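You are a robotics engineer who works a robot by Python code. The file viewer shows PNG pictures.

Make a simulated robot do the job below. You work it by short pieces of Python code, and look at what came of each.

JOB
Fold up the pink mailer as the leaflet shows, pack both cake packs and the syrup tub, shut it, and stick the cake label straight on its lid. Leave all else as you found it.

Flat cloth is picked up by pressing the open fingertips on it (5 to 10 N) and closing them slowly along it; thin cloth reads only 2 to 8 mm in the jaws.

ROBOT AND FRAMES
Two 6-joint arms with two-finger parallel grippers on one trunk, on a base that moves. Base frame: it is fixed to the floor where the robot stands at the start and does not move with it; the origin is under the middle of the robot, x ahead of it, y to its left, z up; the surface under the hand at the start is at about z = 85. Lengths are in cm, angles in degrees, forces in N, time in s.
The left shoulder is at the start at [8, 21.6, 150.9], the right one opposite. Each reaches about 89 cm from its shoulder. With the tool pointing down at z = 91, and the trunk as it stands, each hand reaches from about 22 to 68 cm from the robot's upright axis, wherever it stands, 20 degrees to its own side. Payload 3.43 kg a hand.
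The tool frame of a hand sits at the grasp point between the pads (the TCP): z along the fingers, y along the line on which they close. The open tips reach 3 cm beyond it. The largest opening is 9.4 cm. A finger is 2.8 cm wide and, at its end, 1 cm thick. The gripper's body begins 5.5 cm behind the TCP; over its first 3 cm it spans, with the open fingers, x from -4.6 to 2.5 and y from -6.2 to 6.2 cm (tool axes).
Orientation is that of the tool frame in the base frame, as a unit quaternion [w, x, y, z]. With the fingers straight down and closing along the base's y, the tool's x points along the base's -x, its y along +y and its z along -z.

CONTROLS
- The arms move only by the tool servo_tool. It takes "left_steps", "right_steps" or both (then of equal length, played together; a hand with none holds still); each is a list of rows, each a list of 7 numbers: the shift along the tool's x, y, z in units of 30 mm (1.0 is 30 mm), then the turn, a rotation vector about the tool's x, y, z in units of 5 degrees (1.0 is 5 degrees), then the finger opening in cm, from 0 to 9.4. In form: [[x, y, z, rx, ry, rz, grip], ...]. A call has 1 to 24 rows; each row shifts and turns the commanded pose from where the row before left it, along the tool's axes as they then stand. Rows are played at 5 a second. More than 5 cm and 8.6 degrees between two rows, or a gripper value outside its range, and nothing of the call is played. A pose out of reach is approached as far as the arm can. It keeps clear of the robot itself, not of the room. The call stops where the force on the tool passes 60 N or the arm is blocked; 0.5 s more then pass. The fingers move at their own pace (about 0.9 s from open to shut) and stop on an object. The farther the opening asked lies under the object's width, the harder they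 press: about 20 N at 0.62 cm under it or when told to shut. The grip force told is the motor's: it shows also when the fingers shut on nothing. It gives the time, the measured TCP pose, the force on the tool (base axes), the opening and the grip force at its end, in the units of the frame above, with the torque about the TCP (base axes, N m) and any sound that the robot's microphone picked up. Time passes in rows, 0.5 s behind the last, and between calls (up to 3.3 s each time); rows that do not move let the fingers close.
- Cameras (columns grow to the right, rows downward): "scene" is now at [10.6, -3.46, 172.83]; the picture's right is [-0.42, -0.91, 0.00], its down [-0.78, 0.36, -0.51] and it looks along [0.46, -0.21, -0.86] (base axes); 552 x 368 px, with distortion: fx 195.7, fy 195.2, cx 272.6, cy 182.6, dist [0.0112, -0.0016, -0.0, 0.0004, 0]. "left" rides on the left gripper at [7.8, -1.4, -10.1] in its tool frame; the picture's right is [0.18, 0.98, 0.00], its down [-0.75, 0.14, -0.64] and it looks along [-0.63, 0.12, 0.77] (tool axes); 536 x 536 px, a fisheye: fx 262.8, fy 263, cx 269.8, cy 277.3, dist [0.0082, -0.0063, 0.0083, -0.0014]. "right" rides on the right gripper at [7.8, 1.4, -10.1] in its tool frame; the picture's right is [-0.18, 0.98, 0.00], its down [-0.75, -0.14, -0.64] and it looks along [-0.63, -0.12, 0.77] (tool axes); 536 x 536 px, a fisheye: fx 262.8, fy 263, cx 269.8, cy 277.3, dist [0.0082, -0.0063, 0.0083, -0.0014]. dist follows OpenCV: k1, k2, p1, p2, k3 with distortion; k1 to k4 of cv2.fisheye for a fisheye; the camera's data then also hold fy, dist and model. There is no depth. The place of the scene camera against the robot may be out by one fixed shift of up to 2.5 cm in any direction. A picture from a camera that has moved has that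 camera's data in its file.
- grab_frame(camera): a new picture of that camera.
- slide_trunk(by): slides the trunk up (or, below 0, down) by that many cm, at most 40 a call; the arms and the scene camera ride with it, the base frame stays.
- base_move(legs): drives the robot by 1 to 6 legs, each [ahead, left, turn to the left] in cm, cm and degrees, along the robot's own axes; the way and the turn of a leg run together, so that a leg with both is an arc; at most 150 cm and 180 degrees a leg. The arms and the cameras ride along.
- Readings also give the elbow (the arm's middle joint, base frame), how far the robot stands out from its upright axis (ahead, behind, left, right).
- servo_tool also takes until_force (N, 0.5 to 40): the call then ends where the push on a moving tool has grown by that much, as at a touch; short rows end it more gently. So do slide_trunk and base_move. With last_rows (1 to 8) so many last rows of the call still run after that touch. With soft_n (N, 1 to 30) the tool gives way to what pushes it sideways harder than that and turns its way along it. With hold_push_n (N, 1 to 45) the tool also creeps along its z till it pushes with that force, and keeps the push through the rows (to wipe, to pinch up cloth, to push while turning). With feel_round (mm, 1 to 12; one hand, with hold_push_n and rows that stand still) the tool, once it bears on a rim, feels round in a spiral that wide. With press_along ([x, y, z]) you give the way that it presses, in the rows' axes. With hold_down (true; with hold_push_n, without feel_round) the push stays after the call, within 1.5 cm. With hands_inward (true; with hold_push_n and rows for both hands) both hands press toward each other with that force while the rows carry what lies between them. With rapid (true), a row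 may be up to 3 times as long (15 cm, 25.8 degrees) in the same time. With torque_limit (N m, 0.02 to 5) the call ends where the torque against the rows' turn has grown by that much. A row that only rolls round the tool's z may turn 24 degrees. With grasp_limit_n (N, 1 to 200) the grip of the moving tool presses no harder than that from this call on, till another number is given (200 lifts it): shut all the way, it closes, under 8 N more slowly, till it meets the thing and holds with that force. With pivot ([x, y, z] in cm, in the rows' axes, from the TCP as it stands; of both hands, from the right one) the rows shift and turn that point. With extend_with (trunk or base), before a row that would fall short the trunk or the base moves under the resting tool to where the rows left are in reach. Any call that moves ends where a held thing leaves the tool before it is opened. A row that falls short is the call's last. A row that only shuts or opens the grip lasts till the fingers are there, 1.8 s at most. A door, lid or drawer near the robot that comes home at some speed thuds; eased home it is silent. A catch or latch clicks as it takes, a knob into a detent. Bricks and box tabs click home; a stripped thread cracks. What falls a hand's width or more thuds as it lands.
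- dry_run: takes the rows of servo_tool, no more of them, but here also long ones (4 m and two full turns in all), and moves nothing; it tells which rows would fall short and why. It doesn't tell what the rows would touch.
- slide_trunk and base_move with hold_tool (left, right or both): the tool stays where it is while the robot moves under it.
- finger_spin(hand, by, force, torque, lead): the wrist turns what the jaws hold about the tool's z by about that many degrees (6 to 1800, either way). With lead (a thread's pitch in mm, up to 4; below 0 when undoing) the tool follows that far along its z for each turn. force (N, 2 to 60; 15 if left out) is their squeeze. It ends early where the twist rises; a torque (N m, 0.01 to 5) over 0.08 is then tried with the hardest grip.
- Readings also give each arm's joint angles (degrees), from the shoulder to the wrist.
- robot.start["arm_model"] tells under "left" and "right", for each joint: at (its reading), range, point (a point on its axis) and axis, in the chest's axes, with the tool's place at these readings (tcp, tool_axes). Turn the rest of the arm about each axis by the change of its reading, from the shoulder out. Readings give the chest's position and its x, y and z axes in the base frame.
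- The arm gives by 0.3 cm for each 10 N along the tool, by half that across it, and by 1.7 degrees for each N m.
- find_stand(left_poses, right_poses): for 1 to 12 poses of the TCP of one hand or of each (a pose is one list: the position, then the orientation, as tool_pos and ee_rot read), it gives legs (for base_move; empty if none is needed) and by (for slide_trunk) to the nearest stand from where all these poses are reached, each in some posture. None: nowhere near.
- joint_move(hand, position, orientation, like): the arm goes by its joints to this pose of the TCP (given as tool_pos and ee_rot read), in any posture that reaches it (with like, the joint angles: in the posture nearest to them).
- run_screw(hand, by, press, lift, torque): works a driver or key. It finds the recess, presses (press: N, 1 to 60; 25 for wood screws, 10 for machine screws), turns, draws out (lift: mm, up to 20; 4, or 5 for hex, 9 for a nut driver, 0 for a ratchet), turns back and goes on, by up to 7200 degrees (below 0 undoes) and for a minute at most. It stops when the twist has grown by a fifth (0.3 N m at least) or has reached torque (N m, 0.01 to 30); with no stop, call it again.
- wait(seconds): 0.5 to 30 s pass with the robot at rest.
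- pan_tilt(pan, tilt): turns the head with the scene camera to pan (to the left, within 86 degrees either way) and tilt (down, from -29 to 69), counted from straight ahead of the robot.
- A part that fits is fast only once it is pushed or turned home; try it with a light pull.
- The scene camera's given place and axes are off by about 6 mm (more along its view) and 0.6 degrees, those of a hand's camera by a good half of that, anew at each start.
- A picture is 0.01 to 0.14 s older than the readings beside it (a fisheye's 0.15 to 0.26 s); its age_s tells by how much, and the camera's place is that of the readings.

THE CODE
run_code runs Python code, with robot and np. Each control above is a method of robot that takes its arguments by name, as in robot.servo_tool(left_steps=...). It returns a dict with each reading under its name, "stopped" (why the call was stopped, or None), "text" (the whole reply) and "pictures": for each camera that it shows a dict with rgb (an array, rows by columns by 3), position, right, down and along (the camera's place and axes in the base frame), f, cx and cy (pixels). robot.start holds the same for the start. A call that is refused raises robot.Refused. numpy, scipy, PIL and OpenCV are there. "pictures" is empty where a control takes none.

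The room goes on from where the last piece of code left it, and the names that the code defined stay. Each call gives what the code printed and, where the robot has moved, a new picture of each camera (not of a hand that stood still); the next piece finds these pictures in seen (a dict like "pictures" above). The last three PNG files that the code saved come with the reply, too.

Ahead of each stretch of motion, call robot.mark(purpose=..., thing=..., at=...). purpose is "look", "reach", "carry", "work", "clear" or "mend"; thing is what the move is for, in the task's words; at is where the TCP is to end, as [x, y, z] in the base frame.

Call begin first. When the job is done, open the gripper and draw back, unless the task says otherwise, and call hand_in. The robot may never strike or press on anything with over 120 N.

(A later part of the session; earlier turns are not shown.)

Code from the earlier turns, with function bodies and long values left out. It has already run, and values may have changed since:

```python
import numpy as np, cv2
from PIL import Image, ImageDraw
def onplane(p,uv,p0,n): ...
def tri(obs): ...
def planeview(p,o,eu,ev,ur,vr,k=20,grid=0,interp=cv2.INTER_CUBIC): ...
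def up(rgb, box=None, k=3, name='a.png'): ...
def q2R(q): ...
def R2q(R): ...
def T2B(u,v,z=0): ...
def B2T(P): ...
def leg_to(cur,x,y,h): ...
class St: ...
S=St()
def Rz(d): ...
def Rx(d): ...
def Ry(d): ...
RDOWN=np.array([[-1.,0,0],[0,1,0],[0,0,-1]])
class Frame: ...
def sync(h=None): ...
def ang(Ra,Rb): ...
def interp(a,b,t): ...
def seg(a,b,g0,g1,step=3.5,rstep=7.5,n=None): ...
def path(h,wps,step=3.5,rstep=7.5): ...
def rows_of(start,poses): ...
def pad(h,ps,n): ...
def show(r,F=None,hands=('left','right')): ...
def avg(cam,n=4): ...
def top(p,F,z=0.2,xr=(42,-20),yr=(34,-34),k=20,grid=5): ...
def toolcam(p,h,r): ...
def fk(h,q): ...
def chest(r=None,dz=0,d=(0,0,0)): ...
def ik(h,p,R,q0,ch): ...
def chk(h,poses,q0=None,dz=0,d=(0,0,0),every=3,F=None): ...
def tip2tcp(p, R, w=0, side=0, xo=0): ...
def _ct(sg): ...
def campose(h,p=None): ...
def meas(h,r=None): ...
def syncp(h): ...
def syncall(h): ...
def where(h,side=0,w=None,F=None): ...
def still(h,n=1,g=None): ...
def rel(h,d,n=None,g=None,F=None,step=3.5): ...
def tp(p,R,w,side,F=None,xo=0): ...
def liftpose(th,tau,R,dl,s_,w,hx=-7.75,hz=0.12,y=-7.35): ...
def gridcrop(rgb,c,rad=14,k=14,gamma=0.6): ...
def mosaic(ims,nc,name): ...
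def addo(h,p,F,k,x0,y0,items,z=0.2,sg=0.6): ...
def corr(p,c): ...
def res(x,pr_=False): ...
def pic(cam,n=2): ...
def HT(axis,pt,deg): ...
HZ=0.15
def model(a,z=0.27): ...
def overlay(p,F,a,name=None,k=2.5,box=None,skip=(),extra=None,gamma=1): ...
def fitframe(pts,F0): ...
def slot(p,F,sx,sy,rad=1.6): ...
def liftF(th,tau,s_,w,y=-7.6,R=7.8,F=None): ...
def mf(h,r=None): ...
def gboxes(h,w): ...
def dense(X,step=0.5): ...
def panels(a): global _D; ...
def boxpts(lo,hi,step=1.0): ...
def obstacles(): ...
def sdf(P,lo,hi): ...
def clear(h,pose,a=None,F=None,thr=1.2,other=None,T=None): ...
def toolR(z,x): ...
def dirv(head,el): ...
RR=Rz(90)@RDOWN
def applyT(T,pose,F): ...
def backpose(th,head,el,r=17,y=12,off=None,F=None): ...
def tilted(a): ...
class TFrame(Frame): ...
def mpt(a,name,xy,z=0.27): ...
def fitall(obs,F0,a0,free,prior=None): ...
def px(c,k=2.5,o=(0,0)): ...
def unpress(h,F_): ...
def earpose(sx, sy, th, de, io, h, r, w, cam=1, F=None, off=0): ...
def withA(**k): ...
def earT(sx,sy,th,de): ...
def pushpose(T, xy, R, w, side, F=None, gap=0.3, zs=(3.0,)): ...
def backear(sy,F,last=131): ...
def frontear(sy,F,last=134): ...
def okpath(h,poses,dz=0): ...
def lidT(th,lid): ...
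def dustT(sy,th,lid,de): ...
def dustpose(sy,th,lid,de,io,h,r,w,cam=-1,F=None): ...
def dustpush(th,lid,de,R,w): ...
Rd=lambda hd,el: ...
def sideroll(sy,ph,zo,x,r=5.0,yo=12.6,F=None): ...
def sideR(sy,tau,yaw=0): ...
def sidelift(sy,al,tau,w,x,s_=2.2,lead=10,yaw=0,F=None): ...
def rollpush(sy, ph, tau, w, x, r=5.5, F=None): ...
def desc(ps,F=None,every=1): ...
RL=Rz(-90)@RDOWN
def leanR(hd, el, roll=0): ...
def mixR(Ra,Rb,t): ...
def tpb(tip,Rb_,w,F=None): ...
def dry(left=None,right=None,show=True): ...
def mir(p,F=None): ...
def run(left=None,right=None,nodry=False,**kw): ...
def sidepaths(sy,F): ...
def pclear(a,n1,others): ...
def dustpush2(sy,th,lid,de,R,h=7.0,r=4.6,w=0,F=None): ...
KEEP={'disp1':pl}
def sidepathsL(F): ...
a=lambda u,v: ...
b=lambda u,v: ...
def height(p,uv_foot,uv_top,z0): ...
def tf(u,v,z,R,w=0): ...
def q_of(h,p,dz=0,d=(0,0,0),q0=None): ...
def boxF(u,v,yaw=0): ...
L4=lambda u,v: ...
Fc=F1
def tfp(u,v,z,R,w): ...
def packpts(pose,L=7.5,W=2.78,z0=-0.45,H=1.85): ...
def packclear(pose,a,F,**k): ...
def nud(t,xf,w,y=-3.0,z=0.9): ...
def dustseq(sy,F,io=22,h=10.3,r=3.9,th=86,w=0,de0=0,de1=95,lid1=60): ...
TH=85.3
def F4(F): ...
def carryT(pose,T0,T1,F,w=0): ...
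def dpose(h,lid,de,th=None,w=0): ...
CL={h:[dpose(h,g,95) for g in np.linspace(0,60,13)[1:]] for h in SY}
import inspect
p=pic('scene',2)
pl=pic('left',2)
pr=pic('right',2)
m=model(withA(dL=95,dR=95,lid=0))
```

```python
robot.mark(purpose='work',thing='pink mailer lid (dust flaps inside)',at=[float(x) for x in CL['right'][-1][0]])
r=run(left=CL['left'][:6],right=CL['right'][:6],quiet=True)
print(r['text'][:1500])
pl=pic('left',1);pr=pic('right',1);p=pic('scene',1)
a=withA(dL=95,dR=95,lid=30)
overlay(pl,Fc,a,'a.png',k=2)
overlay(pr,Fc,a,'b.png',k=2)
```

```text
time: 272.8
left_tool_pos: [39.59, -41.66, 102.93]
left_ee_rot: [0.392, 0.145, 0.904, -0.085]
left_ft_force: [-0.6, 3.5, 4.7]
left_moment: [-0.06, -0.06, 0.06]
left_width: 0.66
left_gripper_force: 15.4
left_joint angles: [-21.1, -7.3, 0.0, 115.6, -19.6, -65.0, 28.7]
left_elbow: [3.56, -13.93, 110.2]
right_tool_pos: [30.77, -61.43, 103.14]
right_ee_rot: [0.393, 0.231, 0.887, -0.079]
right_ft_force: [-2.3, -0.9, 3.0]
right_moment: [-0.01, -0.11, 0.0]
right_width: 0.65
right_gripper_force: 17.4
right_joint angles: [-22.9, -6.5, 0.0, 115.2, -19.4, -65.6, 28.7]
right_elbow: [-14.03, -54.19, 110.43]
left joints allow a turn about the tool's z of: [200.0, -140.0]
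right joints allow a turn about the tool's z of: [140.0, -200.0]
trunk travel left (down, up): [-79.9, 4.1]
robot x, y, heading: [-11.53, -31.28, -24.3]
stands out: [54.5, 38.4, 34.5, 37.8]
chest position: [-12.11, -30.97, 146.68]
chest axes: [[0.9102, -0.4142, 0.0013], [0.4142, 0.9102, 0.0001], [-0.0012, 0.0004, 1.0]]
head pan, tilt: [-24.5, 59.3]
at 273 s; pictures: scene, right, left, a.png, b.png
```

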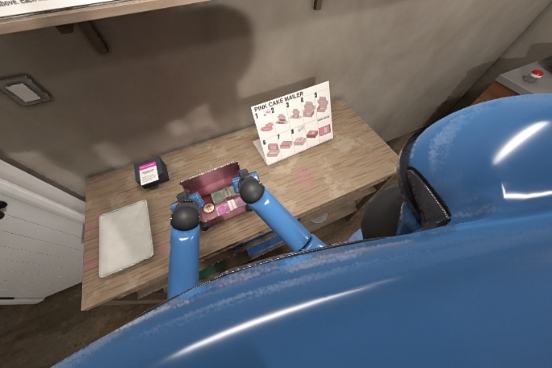

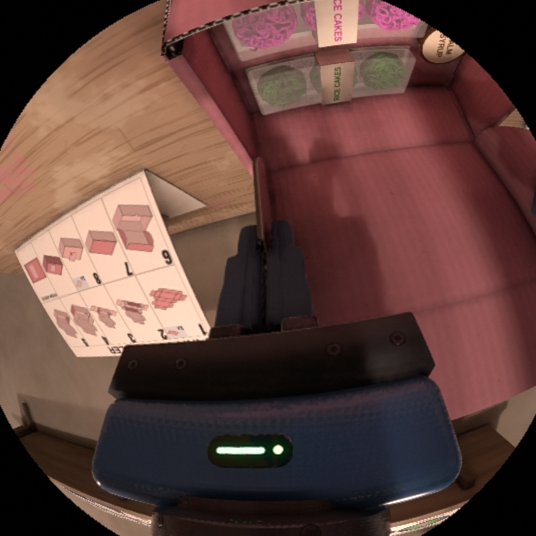

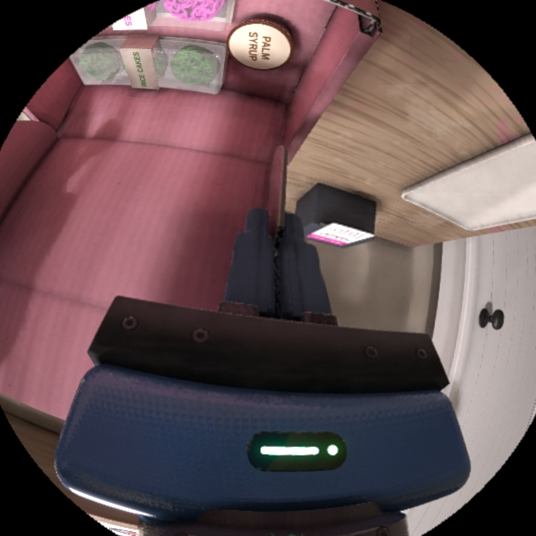

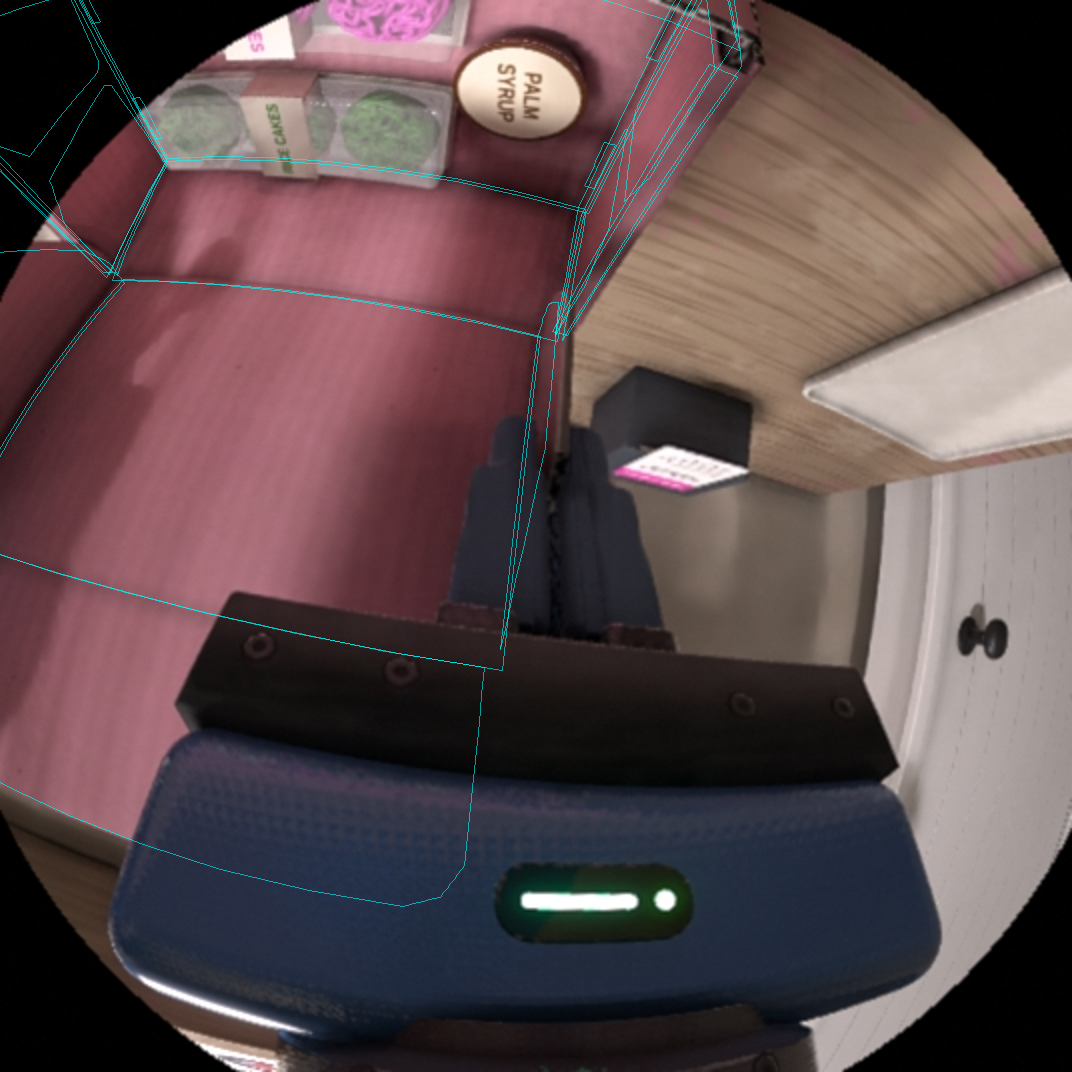

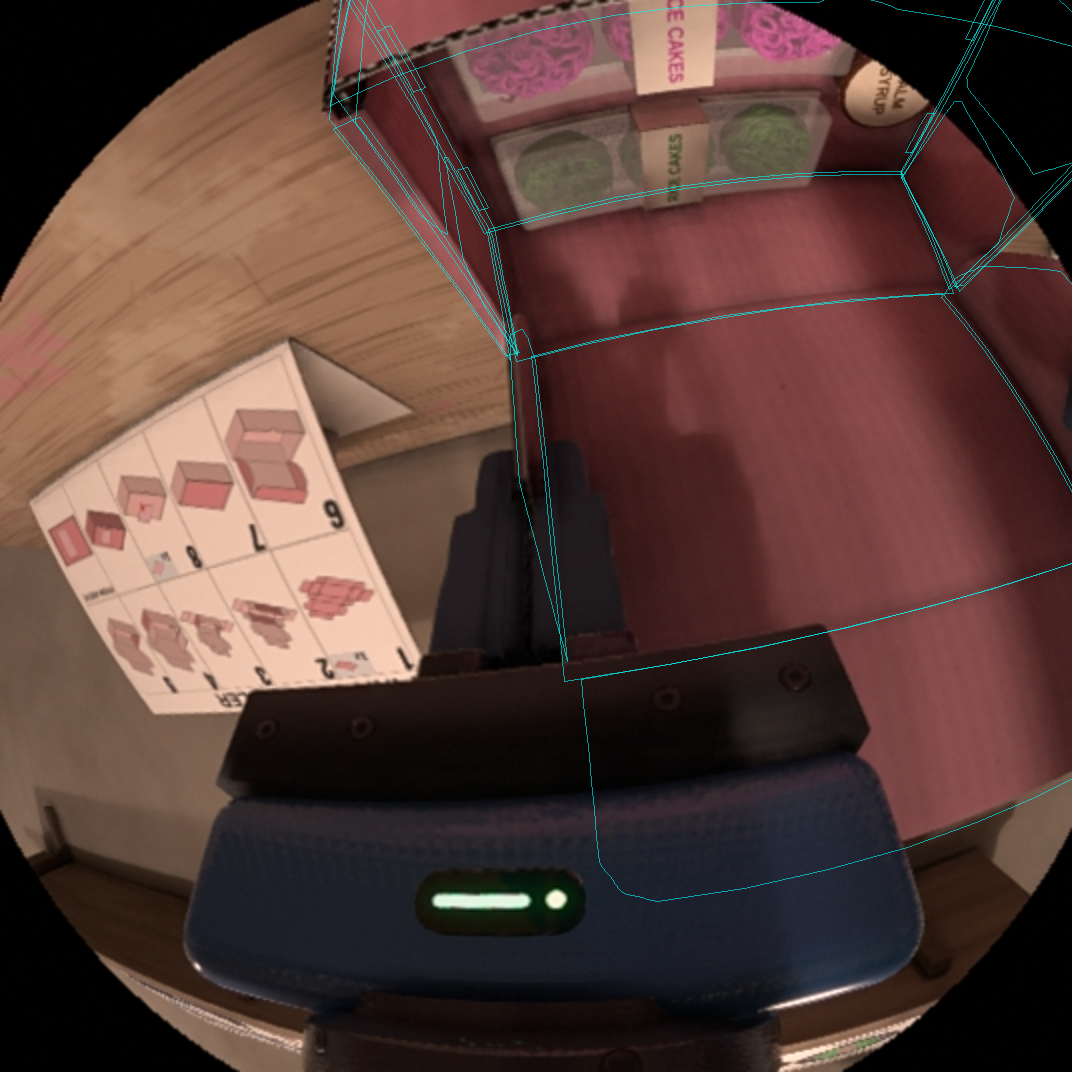

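```python
KEEP['lid30L']=pl
overlay(pl,Fc,a,'a.png',k=8,box=(235,100,335,230),gamma=0.6)
overlay(pr,Fc,a,'b.png',k=8,box=(210,110,310,240),gamma=0.6)
i1=np.array(Image.fromarray(pl['rgb']).crop((0,70,90,170)).resize((720,800),Image.BICUBIC));i2=np.array(Image.fromarray(pr['rgb']).crop((446,80,536,180)).resize((720,800),Image.BICUBIC))
Image.fromarray((255*(np.hstack([i1,i2])/255.)**0.6).astype('uint8')).save('c.png')
print(m['dL'] if not isinstance(m['dL'],tuple) else m['dL'])
```

```text
[[ 8.47412544 11.03045664  8.22190586]
 [ 6.69471937 10.86921851  9.07056144]
 [ 4.93941571 10.7036226  10.82027201]
 [ 3.44003798 10.55545784 13.2513034 ]
 [ 2.17248377 10.42908201 15.46260064]
 [ 2.62314557 10.42908201 20.94410627]
 [ 9.62078542 11.02609885 22.77689305]]
at 273 s; pictures: a.png, b.png, c.png
```

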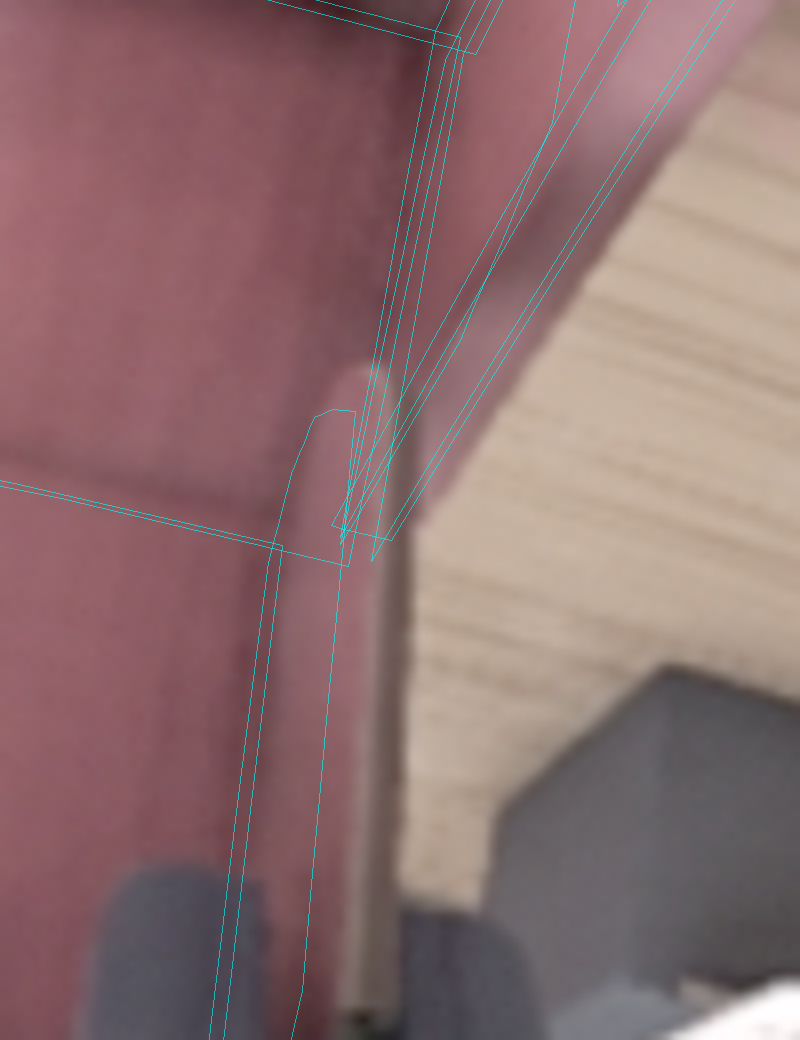

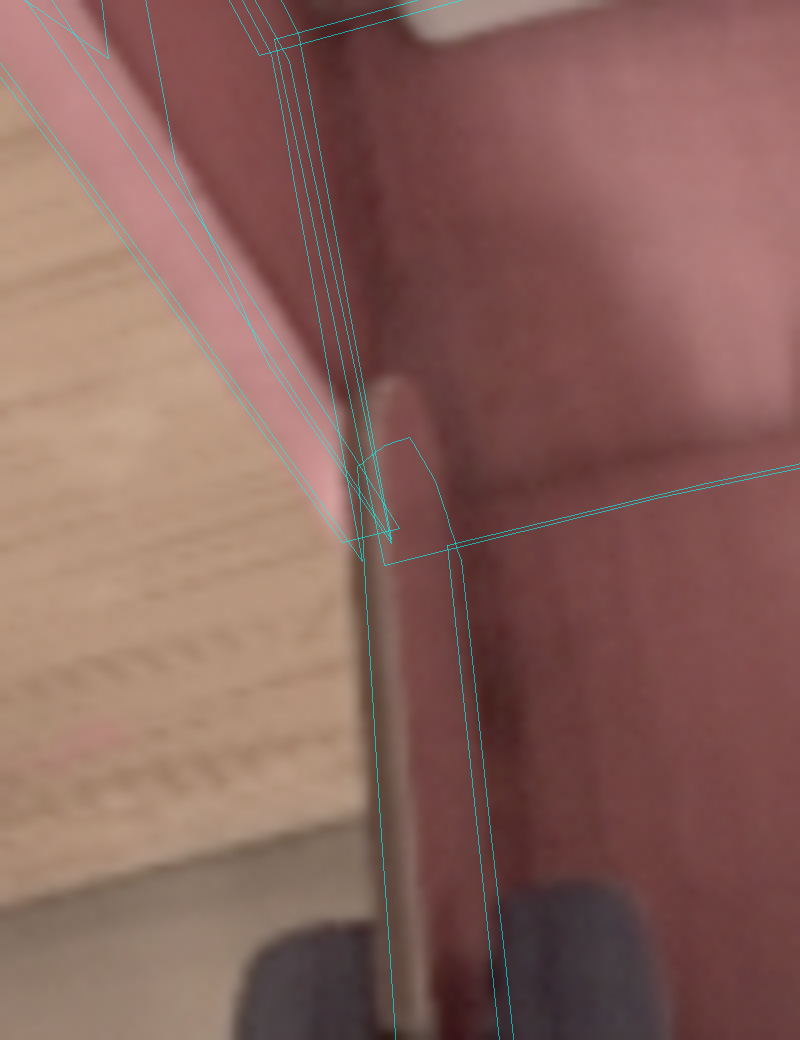

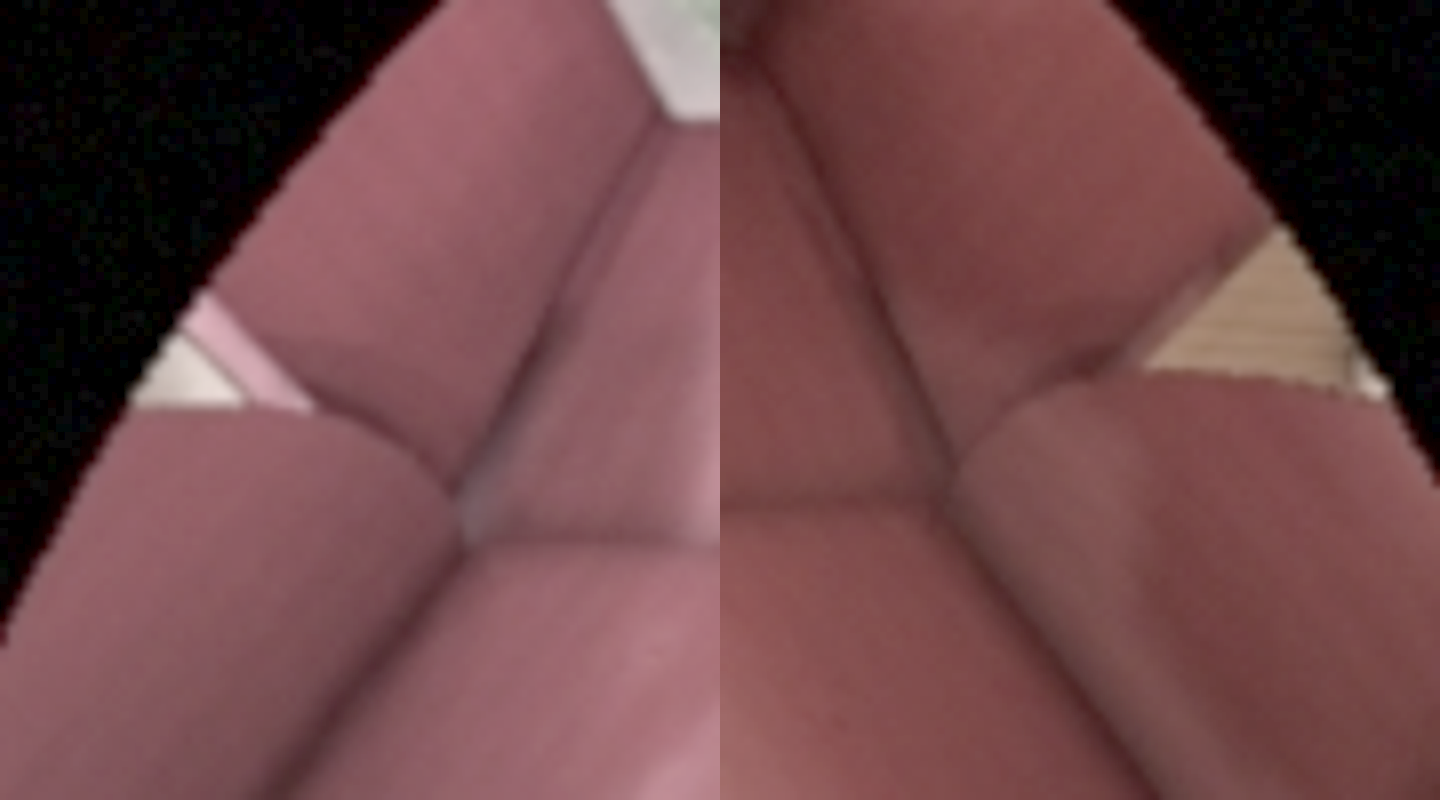

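```python
r=run(left=CL['left'][6:],right=CL['right'][6:],quiet=True)
print(r['text'][:620])
pl=pic('left',2);pr=pic('right',2);p=pic('scene',2)
a=withA(dL=95,dR=95,lid=60)
overlay(pl,Fc,a,'a.png',k=2,gamma=0.7)
overlay(pr,Fc,a,'b.png',k=2,gamma=0.7)
overlay(p,Fc,a,'c.png',k=7,box=(135,125,290,250))
```

```text
time: 274.4
left_tool_pos: [36.49, -40.41, 96.7]
left_ee_rot: [0.611, 0.12, 0.77, -0.138]
left_ft_force: [2.3, 2.1, 1.6]
left_moment: [-0.06, -0.14, 0.01]
left_width: 0.66
left_gripper_force: 15.5
left_joint angles: [-28.9, -17.8, 0.0, 96.3, -84.9, -31.0, 95.5]
left_elbow: [-0.22, -8.5, 111.22]
right_tool_pos: [27.61, -59.93, 96.67]
right_ee_rot: [0.613, 0.2, 0.756, -0.114]
right_ft_force: [-0.6, -2.4, 3.1]
right_moment: [-0.05, -0.2, -0.06]
right_width: 0.65
right_gripper_force: 17.9
right_joint angles: [-30.8, -17.2, 0.0, 95.9, -83.9, -31.1, 94.9]
right_elbow: [-20.86, -54.8, 110.89]
left joints allow a turn ab
at 274 s; pictures: scene, right, left, a.png, b.png, c.png
```

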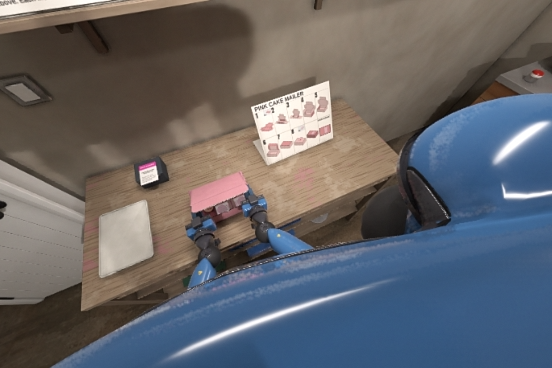

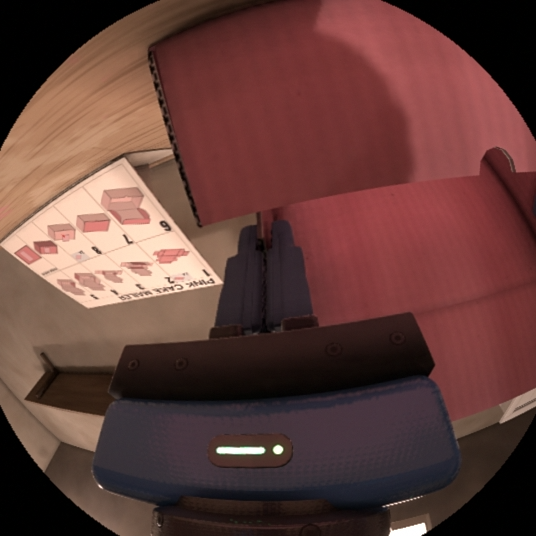

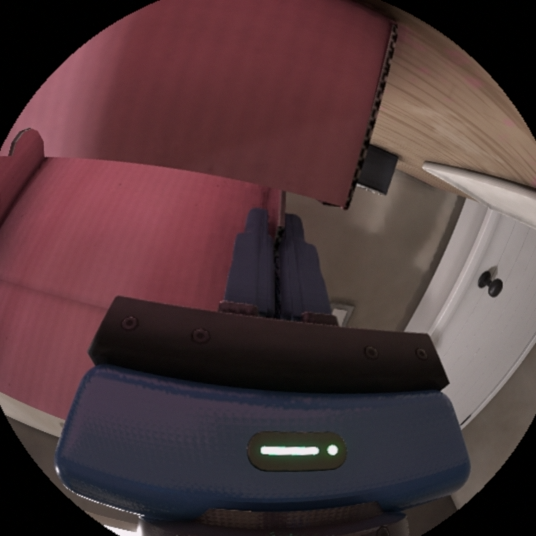

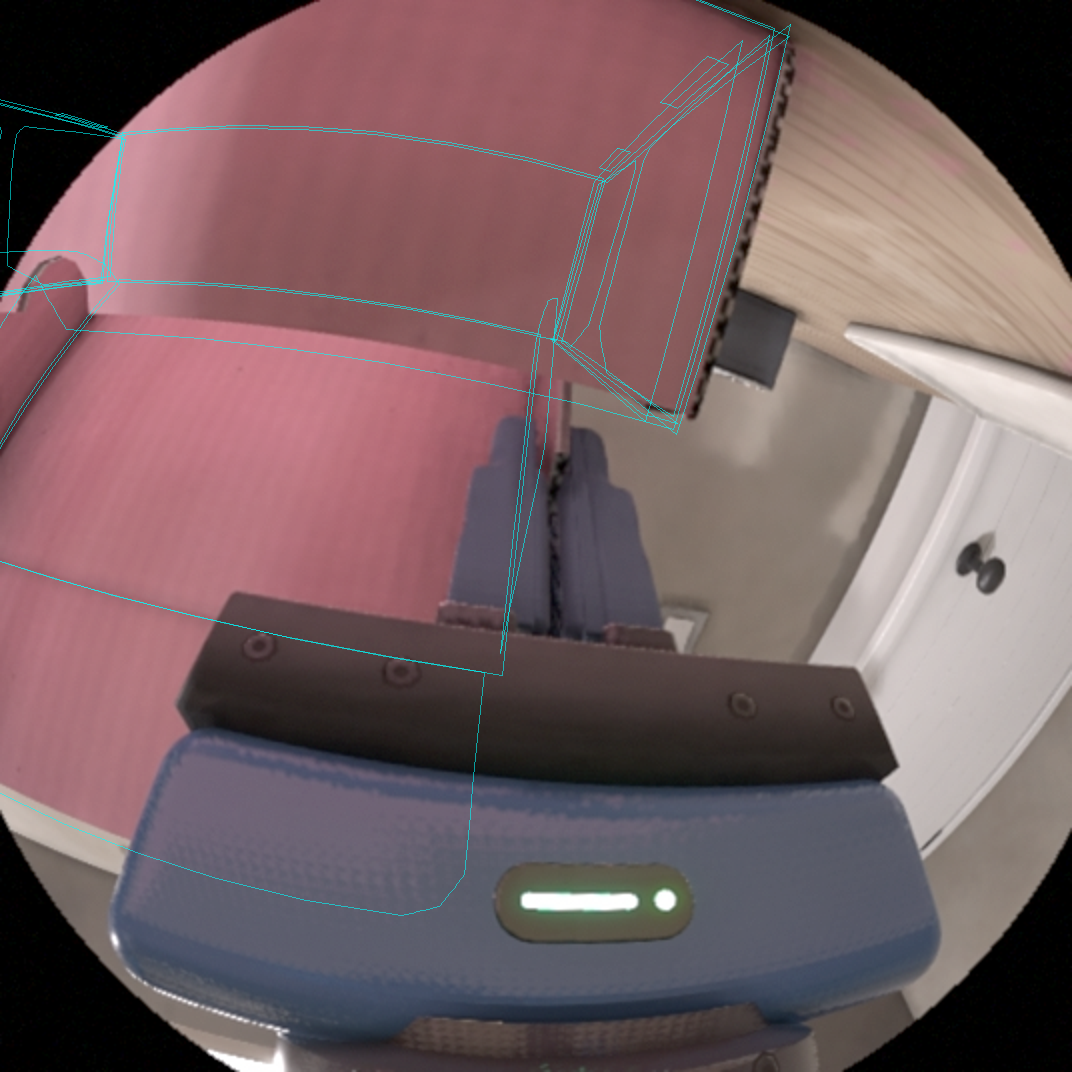

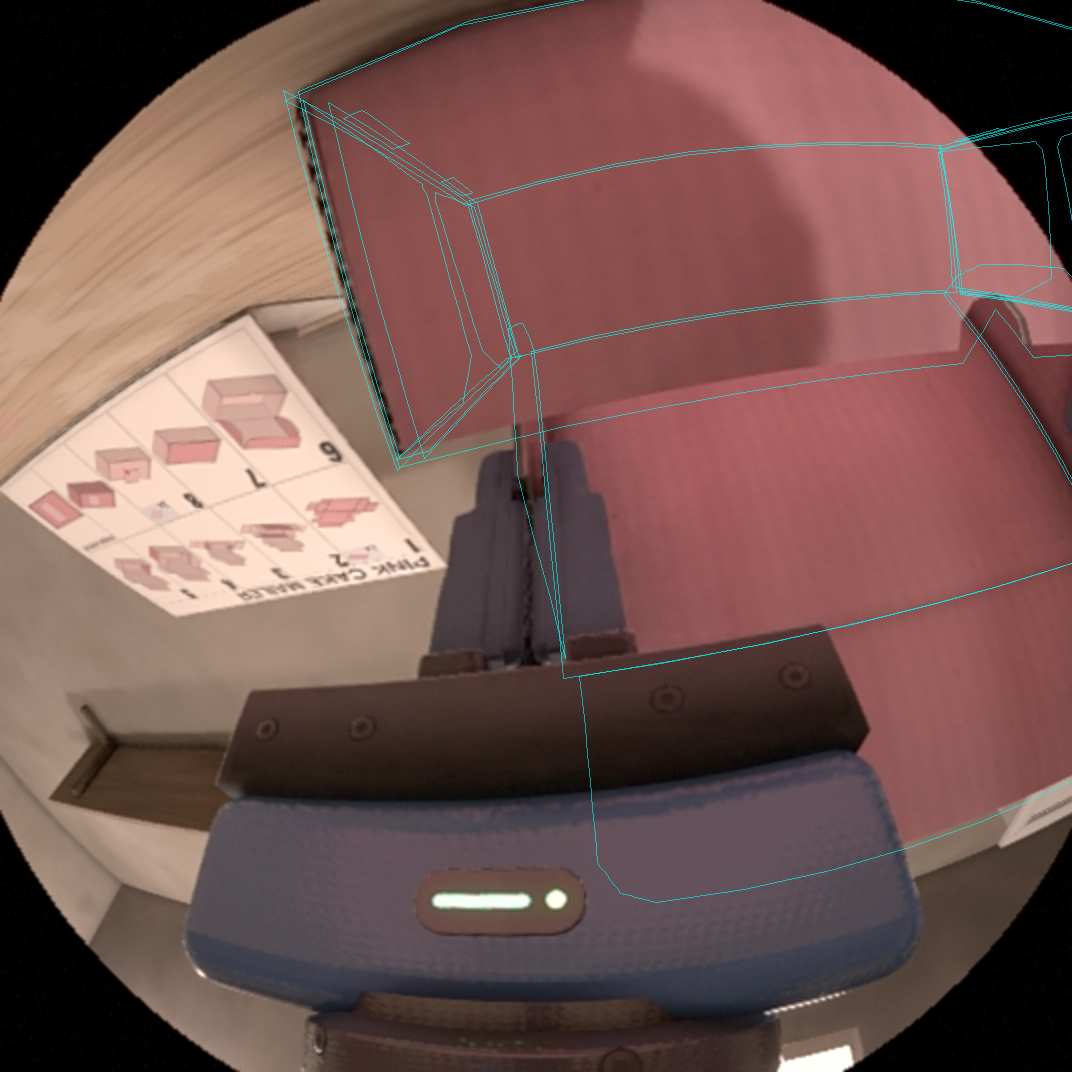

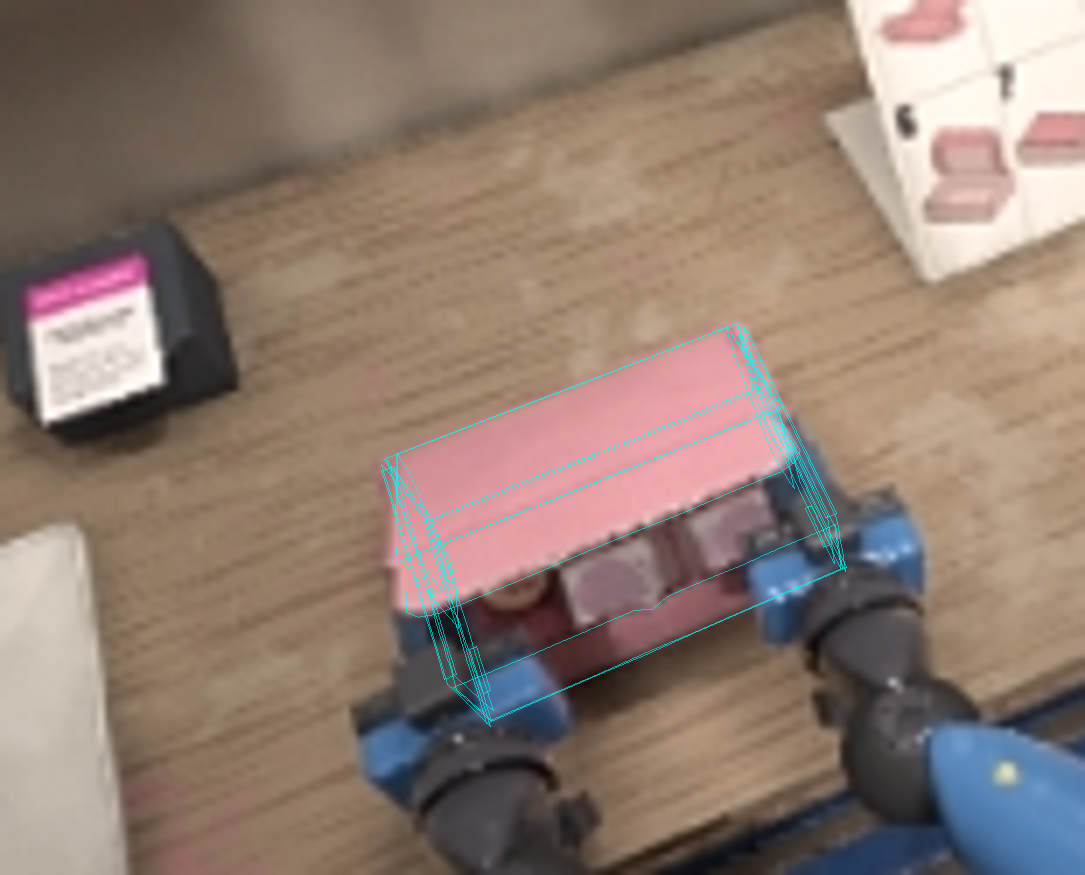

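```python
KEEP['lid60L']=pl;KEEP['lid60R']=pr;KEEP['sc60']=p
print(r['text'][560:900])
print('RR',RR.round(2).T,'RL',RL.round(2).T,'RDOWN',RDOWN.round(2).T,HZ,TH)
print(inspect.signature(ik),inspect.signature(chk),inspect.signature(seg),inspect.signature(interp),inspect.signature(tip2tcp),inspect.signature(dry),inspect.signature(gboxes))
print(m['t'],m['lid'],m['f'])
def tuckT(lid,t): return lidT(TH,lid)@HT([0,-1,0],[31.1,0,HZ],t)
print(tuckT(0,1)@np.array([38.45,10,0.27,1]),tuckT(0,1)@np.array([31.1,10,0.27,1]))
try: print(gboxes('right',3))
except Exception as e: print(e)
```

```text
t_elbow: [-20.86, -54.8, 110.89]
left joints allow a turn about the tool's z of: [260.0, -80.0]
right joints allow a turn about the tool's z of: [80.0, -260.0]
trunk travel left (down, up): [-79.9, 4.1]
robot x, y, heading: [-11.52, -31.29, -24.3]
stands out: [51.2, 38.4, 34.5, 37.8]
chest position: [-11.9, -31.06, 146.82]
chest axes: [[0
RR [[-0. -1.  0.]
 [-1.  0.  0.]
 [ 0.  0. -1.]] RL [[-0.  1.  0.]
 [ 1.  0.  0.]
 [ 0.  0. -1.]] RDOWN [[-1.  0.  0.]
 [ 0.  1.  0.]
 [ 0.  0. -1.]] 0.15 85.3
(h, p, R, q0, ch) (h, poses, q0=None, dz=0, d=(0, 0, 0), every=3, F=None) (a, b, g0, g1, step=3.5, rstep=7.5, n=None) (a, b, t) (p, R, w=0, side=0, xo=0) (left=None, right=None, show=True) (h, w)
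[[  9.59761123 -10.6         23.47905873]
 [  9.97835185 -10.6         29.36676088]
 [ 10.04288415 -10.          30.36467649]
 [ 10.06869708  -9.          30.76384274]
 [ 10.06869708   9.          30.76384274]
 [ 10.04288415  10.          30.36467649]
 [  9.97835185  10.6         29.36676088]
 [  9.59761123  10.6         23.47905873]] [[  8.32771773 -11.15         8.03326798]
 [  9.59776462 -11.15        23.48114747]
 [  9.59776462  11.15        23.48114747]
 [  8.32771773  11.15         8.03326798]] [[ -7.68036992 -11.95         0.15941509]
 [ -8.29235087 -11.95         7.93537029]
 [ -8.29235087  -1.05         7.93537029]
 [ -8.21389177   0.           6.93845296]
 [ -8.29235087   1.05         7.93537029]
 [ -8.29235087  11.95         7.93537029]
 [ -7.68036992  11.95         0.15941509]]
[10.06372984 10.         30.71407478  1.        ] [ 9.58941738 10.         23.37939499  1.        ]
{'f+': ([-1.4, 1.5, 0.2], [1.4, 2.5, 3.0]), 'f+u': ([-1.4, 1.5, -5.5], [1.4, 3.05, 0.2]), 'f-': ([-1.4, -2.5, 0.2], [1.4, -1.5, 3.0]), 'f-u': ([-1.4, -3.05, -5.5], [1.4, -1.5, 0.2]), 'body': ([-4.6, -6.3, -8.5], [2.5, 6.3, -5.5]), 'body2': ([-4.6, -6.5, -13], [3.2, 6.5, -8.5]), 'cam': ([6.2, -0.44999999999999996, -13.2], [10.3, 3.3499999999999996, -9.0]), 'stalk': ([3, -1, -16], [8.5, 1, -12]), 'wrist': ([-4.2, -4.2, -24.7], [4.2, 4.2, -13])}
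at 274 s; pictures: none, as the robot has not moved
```

```python
def tuckT(lid,t): return lidT(TH,lid)@HT([0,-1,0],[31.2,0,HZ],t)
def tuckpinch(lid,t,Y,psi,sg,w,rt=3.0,back=0,off=0,F=None):
    T=tuckT(lid,t);Rt_=T[:3,:3]
    z=Rt_@np.array([-np.cos(np.radians(psi)),np.sin(np.radians(psi)),0]);y=sg*Rt_[:,2];x=np.cross(y,z)
    R=np.column_stack([x,y,z]);tip=Rt_@np.array([31.2+rt,Y,0.135-off])+T[:3,3]-back*z
    return (F or Fc).pose(tip-3*z,R)+(w,)
for sg in (1,-1):
  for psi,Y in ((0,-4),(20,-4),(35,-2),(50,-2)):
    ps=[tuckpinch(60,0,Y,psi,sg,3,back=6)]+[tuckpinch(60,t,Y,psi,sg,0) for t in (0,15,30,45,55)]
    lead=seg(S.cmd['right'][:2],ps[0][:2],0,3)
    print('sg',sg,'psi',psi,'cam dir',(Fc.R.T@ps[0][1][:,0]).round(2))
    chk('right',lead+ps,every=100) if False else None
    q=chk('right',lead,every=100)
    try: chk('right',ps,q0=q,every=1)
    except Exception as e: print('err',e,type(q));break
```

```text
sg 1 psi 0 cam dir [ 0. -1.  0.]
0 [-31. -19.  99. -79. -30.  82.] e0.00 mg47 dq13 elb [-52. -25.  26.] wr [-26. -10.  17.] 
12 [-51. -19. 132. -41. -75. -43.] e0.00 mg15 dq8 elb [-51. -28.  26.] wr [-31.  -4.  35.] 
0 [-51. -19. 132. -41. -75. -43.] e0.00 mg15 dq0 elb [-51. -28.  26.] wr [-31.  -4.  35.] 
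1 [-43. -14. 122. -37. -66. -46.] e0.00 mg25 dq10 elb [-49. -25.  26.] wr [-26.  -4.  32.] 
2 [-48. -19. 114. -60. -53. -24.] e0.00 mg33 dq23 elb [-51. -27.  26.] wr [-29.  -4.  26.] 
3 [-51. -19. 102. -89. -50.   5.] e0.00 mg45 dq29 elb [-51. -28.  26.] wr [-31.  -4.  19.] BAD
4 [ -50.  -15.   86. -117.  -57.   31.] e0.00 mg47 dq27 elb [-49. -26.  26.] wr [-30.  -4.  12.] BAD
5 [ -48.  -10.   73. -131.  -66.   45.] e0.00 mg33 dq14 elb [-47. -23.  26.] wr [-29.  -4.   8.] 
sg 1 psi 20 cam dir [ 0.28 -0.94 -0.19]
0 [-29. -19.  98. -82. -27.  86.] e0.00 mg47 dq9 elb [-53. -25.  26.] wr [-26. -11.  17.] 
12 [-26. -28. 136.  -1. -50. -76.] e0.00 mg11 dq6 elb [-58. -27.  28.] wr [-30. -14.  34.] 
0 [-26. -28. 136.  -1. -50. -76.] e0.00 mg11 dq0 elb [-58. -27.  28.] wr [-30. -14.  34.] 
1 [-25. -20. 125.  -1. -47. -76.] e0.00 mg22 dq11 elb [-54. -25.  27.] wr [-25. -12.  31.] 
2 [-29. -25. 118. -18. -22. -64.] e0.00 mg29 dq25 elb [-56. -27.  27.] wr [-28. -12.  25.] 
3 [ -31.  -25.  106.   67.   11. -154.] e0.00 mg18 dq90 elb [-56. -28.  27.] wr [-29. -12.  19.] BAD
4 [ -31.  -21.   91.   18.   31. -111.] e0.00 mg45 dq48 elb [-54. -26.  27.] wr [-29. -12.  12.] BAD
5 [ -29.  -16.   79.    9.   47. -106.] e0.00 mg50 dq16 elb [-51. -25.  26.] wr [-28. -12.   8.] 
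sg 1 psi 35 cam dir [ 0.47 -0.82 -0.33]
0 [-29. -19.  98. -86. -26.  90.] e0.00 mg47 dq5 elb [-53. -25.  26.] wr [-26. -11.  17.] 
4 [-20. -25. 108. -33.  -6.   9.] e0.00 mg39 dq43 elb [-57. -25.  27.] wr [-27. -15.  20.] BAD
5 [-18. -26. 111.  16.  -8. -46.] e0.00 mg36 dq55 elb [-57. -25.  28.] wr [-28. -16.  21.] BAD
6 [-16. -27. 114.  34. -14. -71.] e0.00 mg33 dq25 elb [-58. -25.  28.] wr [-28. -17.  23.] BAD
12 [  -8.  -26.  131.   37.  -53. -109.] e0.00 mg16 dq6 elb [-58. -23.  28.] wr [-27. -19.  32.] 
0 [  -8.  -26.  131.   37.  -53. -109.] e0.00 mg16 dq0 elb [-58. -23.  28.] wr [-27. -19.  32.] 
1 [ -15.  -19.  121.   32.  -47. -104.] e0.00 mg26 dq10 elb [-53. -23.  26.] wr [-23. -15.  30.] 
2 [ -17.  -23.  115.   47.  -27. -128.] e0.00 mg32 dq25 elb [-56. -24.  27.] wr [-25. -15.  24.] 
3 [ -18.  -23.  105.  104.  -18. -193.] e0.00 mg-21 dq65 elb [-56. -25.  27.] wr [-26. -15.  19.] BAD
4 [ -18.  -20.   91.  145.  -32. -242.] e0.00 mg-70 dq49 elb [-54. -24.  26.] wr [-26. -15.  13.] BAD
5 [ -17.  -15.   80.  152.  -46. -256.] e0.00 mg-84 dq14 elb [-51. -23.  26.] wr [-25. -15.   9.] BAD
sg 1 psi 50 cam dir [ 0.63 -0.64 -0.44]
0 [-28. -19.  97. -90. -24.  94.] e0.00 mg47 dq7 elb [-53. -25.  26.] wr [-26. -11.  16.] 
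3 [ -18.  -23.  102. -135.   -4.  120.] e0.00 mg29 dq31 elb [-56. -25.  27.] wr [-27. -15.  17.] BAD
4 [ -15.  -24.  104. -249.   -6.  228.] e0.00 mg-85 dq114 elb [-56. -24.  27.] wr [-27. -17.  18.] BAD
5 [ -11.  -24.  106. -268.  -13.  241.] e0.00 mg-104 dq19 elb [-57. -23.  27.] wr [-27. -18.  19.] BAD
6 [  -7.  -25.  107. -275.  -21.  242.] e0.00 mg-111 dq8 elb [-57. -23.  27.] wr [-26. -19.  20.] BAD
7 [  -4.  -25.  109. -280.  -29.  242.] e0.00 mg-116 dq8 elb [-57. -22.  27.] wr [-26. -20.  21.] BAD
8 [  -1.  -24.  111. -284.  -37.  240.] e0.00 mg-120 dq8 elb [-57. -21.  27.] wr [-26. -21.  22.] BAD
9 [   2.  -24.  113. -287.  -44.  238.] e0.00 mg-123 dq7 elb [-57. -21.  27.] wr [-25. -22.  23.] BAD
10 [   4.  -23.  115. -290.  -51.  236.] e0.00 mg-126 dq7 elb [-56. -21.  27.] wr [-24. -23.  25.] BAD
11 [   6.  -22.  117. -293.  -58.  234.] e0.00 mg-129 dq7 elb [-56. -20.  27.] wr [-24. -24.  26.] BAD
12 [   7.  -21.  119. -296.  -64.  232.] e0.00 mg-132 dq6 elb [-55. -20.  27.] wr [-23. -24.  28.] BAD
13 [   7.  -19.  121. -298.  -70.  230.] e0.00 mg-134 dq6 elb [-54. -20.  26.] wr [-22. -25.  29.] BAD
0 [   7.  -19.  121. -298.  -70.  230.] e0.00 mg-134 dq0 elb [-54. -20.  26.] wr [-22. -25.  29.] BAD
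1 [  -4.  -15.  114. -301.  -60.  233.] e0.00 mg-137 dq11 elb [-51. -22.  26.] wr [-19. -20.  27.] BAD
2 [  -4.  -18.  109. -287.  -50.  207.] e0.00 mg-123 dq26 elb [-53. -22.  26.] wr [-21. -20.  23.] BAD
3 [  -4.  -18.  101. -267.  -47.  176.] e0.00 mg-103 dq31 elb [-53. -22.  26.] wr [-22. -20.  18.] BAD
4 [  -4.  -16.   90. -248.  -52.  146.] e0.00 mg-84 dq30 elb [-52. -22.  26.] wr [-22. -20.  14.] BAD
5 [  -4.  -12.   81. -239.  -59.  129.] e0.00 mg-75 dq17 elb [-49. -22.  26.] wr [-21. -20.  11.] BAD
sg -1 psi 0 cam dir [-0.  1.  0.]
0 [-33. -18.  99. -78. -35.  96.] e0.00 mg48 dq6 elb [-52. -25.  26.] wr [-26.  -9.  18.] 
11 [-51. -19. 132. -41. -75. 137.] e0.00 mg15 dq5 elb [-51. -28.  26.] wr [-31.  -4.  35.] 
0 [-51. -19. 132. -41. -75. 137.] e0.00 mg15 dq0 elb [-51. -28.  26.] wr [-31.  -4.  35.] 
1 [-43. -14. 122. -37. -66. 134.] e0.00 mg25 dq10 elb [-49. -25.  26.] wr [-26.  -4.  32.] 
2 [-48. -19. 114. -60. -53. 156.] e0.00 mg16 dq23 elb [-51. -27.  26.] wr [-29.  -4.  26.] 
3 [-51. -19. 102. -89. -50. 185.] e0.00 mg-13 dq29 elb [-51. -28.  26.] wr [-31.  -4.  19.] BAD
4 [ -50.  -15.   86. -117.  -57.  211.] e0.00 mg-39 dq27 elb [-49. -26.  26.] wr [-30.  -4.  12.] BAD
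5 [ -48.  -10.   73. -131.  -66.  225.] e0.00 mg-53 dq14 elb [-47. -23.  26.] wr [-29.  -4.   8.] BAD
sg -1 psi 20 cam dir [-0.28  0.94  0.19]
0 [-31. -18. 100. -75. -32.  93.] e0.00 mg47 dq9 elb [-52. -25.  26.] wr [-26. -10.  18.] 
12 [-26. -28. 136.  -1. -50. 104.] e0.00 mg11 dq5 elb [-58. -27.  28.] wr [-30. -14.  34.] 
0 [-26. -28. 136.  -1. -50. 104.] e0.00 mg11 dq0 elb [-58. -27.  28.] wr [-30. -14.  34.] 
1 [-25. -20. 125.  -1. -47. 104.] e0.00 mg22 dq11 elb [-54. -25.  27.] wr [-25. -12.  31.] 
2 [-29. -25. 118. -18. -22. 116.] e0.00 mg29 dq25 elb [-56. -27.  27.] wr [-28. -12.  25.] 
3 [-31. -25. 106.  67.  11.  26.] e0.00 mg41 dq90 elb [-56. -28.  27.] wr [-29. -12.  19.] BAD
4 [-30. -21.  91.  18.  31.  69.] e0.00 mg45 dq48 elb [-54. -26.  27.] wr [-29. -12.  12.] BAD
5 [-29. -16.  79.   9.  47.  74.] e0.00 mg50 dq16 elb [-51. -25.  26.] wr [-28. -12.   8.] 
sg -1 psi 35 cam dir [-0.47  0.82  0.33]
0 [-30. -18. 100. -73. -30.  90.] e0.00 mg47 dq11 elb [-52. -25.  26.] wr [-25. -10.  18.] 
13 [ -8. -26. 131.  37. -53.  71.] e0.00 mg16 dq6 elb [-58. -23.  28.] wr [-27. -19.  32.] 
0 [ -8. -26. 131.  37. -53.  71.] e0.00 mg16 dq0 elb [-58. -23.  28.] wr [-27. -19.  32.] 
1 [-15. -19. 121.  32. -47.  76.] e0.00 mg26 dq10 elb [-53. -23.  26.] wr [-23. -15.  30.] 
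2 [-17. -23. 115.  47. -27.  52.] e0.00 mg32 dq25 elb [-56. -24.  27.] wr [-25. -15.  24.] 
3 [-18. -23. 105. 104. -18. -13.] e0.00 mg42 dq65 elb [-56. -25.  27.] wr [-26. -15.  19.] BAD
4 [-18. -20.  91. 145. -32. -62.] e0.00 mg19 dq49 elb [-54. -24.  26.] wr [-26. -15.  13.] BAD
5 [-17. -15.  80. 152. -46. -76.] e0.00 mg12 dq14 elb [-51. -23.  26.] wr [-25. -15.   9.] 
sg -1 psi 50 cam dir [-0.63  0.64  0.44]
0 [-29. -19. 100. -71. -28.  88.] e0.00 mg47 dq13 elb [-53. -25.  26.] wr [-25. -11.  18.] 
14 [  7. -19. 121.  62. -70.  50.] e0.00 mg26 dq5 elb [-54. -20.  26.] wr [-22. -25.  29.] 
0 [  7. -19. 121.  62. -70.  50.] e0.00 mg26 dq0 elb [-54. -20.  26.] wr [-22. -25.  29.] 
1 [ -4. -15. 114.  59. -60.  53.] e0.00 mg33 dq11 elb [-51. -22.  26.] wr [-19. -20.  27.] 
2 [ -4. -18. 109.  73. -50.  27.] e0.00 mg38 dq26 elb [-53. -22.  26.] wr [-21. -20.  23.] BAD
3 [ -4. -18. 101.  93. -47.  -4.] e0.00 mg46 dq31 elb [-53. -22.  26.] wr [-22. -20.  18.] BAD
4 [ -4. -16.  90. 112. -52. -34.] e0.00 mg50 dq30 elb [-52. -22.  26.] wr [-22. -20.  14.] BAD
5 [ -4. -12.  81. 121. -59. -51.] e0.00 mg43 dq17 elb [-49. -22.  26.] wr [-21. -20.  11.]
at 274 s; pictures: none, as the robot has not moved
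```

```python
import io,contextlib
def qchk(h,poses,q0=None,**k):
    b=io.StringIO()
    with contextlib.redirect_stdout(b): q=chk(h,poses,q0=q0,every=1000,**k)
    return q,b.getvalue().strip().split('\n')
def backstop(R,Y,z,w=0,gap=0.0):
    ys=[-1-w/2,1+w/2]
    C=np.array([[x,y,zz] for x in (-1.4,1.4) for y in ys for zz in (3.0,0.2)])@R.T
    tip=np.array([0,Y,z])-3*R[:,2]
    P=C+tip;d=P[:,0]-(7.97+np.minimum(P[:,2],8.1)*np.tan(np.radians(90-TH)))
    tip[0]+=gap-d.min()
    return Fc.pose(tip,R)+(w,)
a=withA(dL=88,dR=88,lid=60)
for yaw,tx,ty in ((-50,-10,0),(-90,-10,0),(-90,0,-20),(-70,0,-15),(-60,0,-15),(-45,0,-10),(0,-25,0),(0,0,0),(-90,0,-30)):
    R=Rz(yaw)@Rx(tx)@Ry(ty)@RDOWN
    b=backstop(R,1.5,5.5)
    q,t=qchk('left',seg(S.cmd['left'][:2],b[:2],0,0))
    print(yaw,tx,ty,'z',R[:,2].round(2),'tip',Fc.inv(b[0]+3*b[1][:,2]).round(1),t[-1],len(t),clear('left',b,a,Fc,1.5))
```

```text
-50 -10 0 z [-0.13 -0.11 -0.98] tip [10.1  1.5  5.5] 12 [-16.  55.  12.   9. -72. -36.] e0.55 mg10 dq32 elb [-14.  12.  44.] wr [13.  4. 29.] BAD 3 ['b:f- 0.1', 'lid:f- 0.2']
-90 -10 0 z [-0.17 -0.   -0.98] tip [9.4 1.5 5.5] 16 [-18.  56.  12.   3. -75. -72.] e1.23 mg10 dq19 elb [-15.  11.  44.] wr [12.  2. 29.] BAD 4 ['b:f- 0.0', 'lid:f- 0.2']
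-90 0 -20 z [ 0.   -0.34 -0.94] tip [9.6 1.5 5.5] 14 [-12.  37.  46.  20. -79. -81.] e0.00 mg36 dq12 elb [-21.  16.  35.] wr [10. 10. 28.] 5 ['b:f-u -0.4', 'lid:f-u -0.4', 'lid:body 0.8']
-70 0 -15 z [ 0.09 -0.24 -0.97] tip [10.3  1.5  5.5] 12 [-15.  34.  52.  12. -78. -57.] e0.00 mg37 dq12 elb [-22.  15.  34.] wr [ 8.  7. 28.] 4 ['b:f-u -0.3', 'lid:f-u -0.3', 'lid:body 0.8']
-60 0 -15 z [ 0.13 -0.22 -0.97] tip [10.5  1.5  5.5] 11 [-15.  33.  54.  11. -76. -46.] e0.00 mg39 dq12 elb [-23.  15.  34.] wr [ 7.  7. 28.] 4 ['b:f-u -0.3', 'lid:f-u -0.3', 'lid:body 0.8', 'dL:cam 1.0']
-45 0 -10 z [ 0.12 -0.12 -0.98] tip [10.7  1.5  5.5] 10 [-17.  35.  51.   5. -77. -27.] e0.00 mg38 dq14 elb [-22.  14.  34.] wr [ 8.  4. 29.] 3 ['b:f-u -0.1', 'lid:f-u -0.1', 'lid:cam 1.0']
0 -25 0 z [ 0.   -0.42 -0.91] tip [10.   1.5  5.5] 10 [-10.  38.  43.  25. -77.   6.] e0.00 mg38 dq17 elb [-20.  17.  35.] wr [10. 11. 27.] 2 ['b:f+u 0.0', 'lid:f+u 0.0', 'lid:body 1.4', 'dL:body 1.4']
0 0 0 z [ 0.  0. -1.] tip [10.   1.5  5.5] 10 [-19.  44.  35.   0. -79.  20.] e0.00 mg33 dq21 elb [-19.  12.  38.] wr [10.  2. 29.] 2 ['b:f+ 0.0', 'lid:f- 0.0']
-90 0 -30 z [ 0.   -0.5  -0.87] tip [9.6 1.5 5.5] 13 [ -8.  36.  44.  30. -77. -87.] e0.00 mg38 dq13 elb [-21.  18.  35.] wr [10. 13. 26.] 5 ['b:f-u -0.5', 'lid:f-u -0.5', 'lid:body 0.0']
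at 274 s; pictures: none, as the robot has not moved
```

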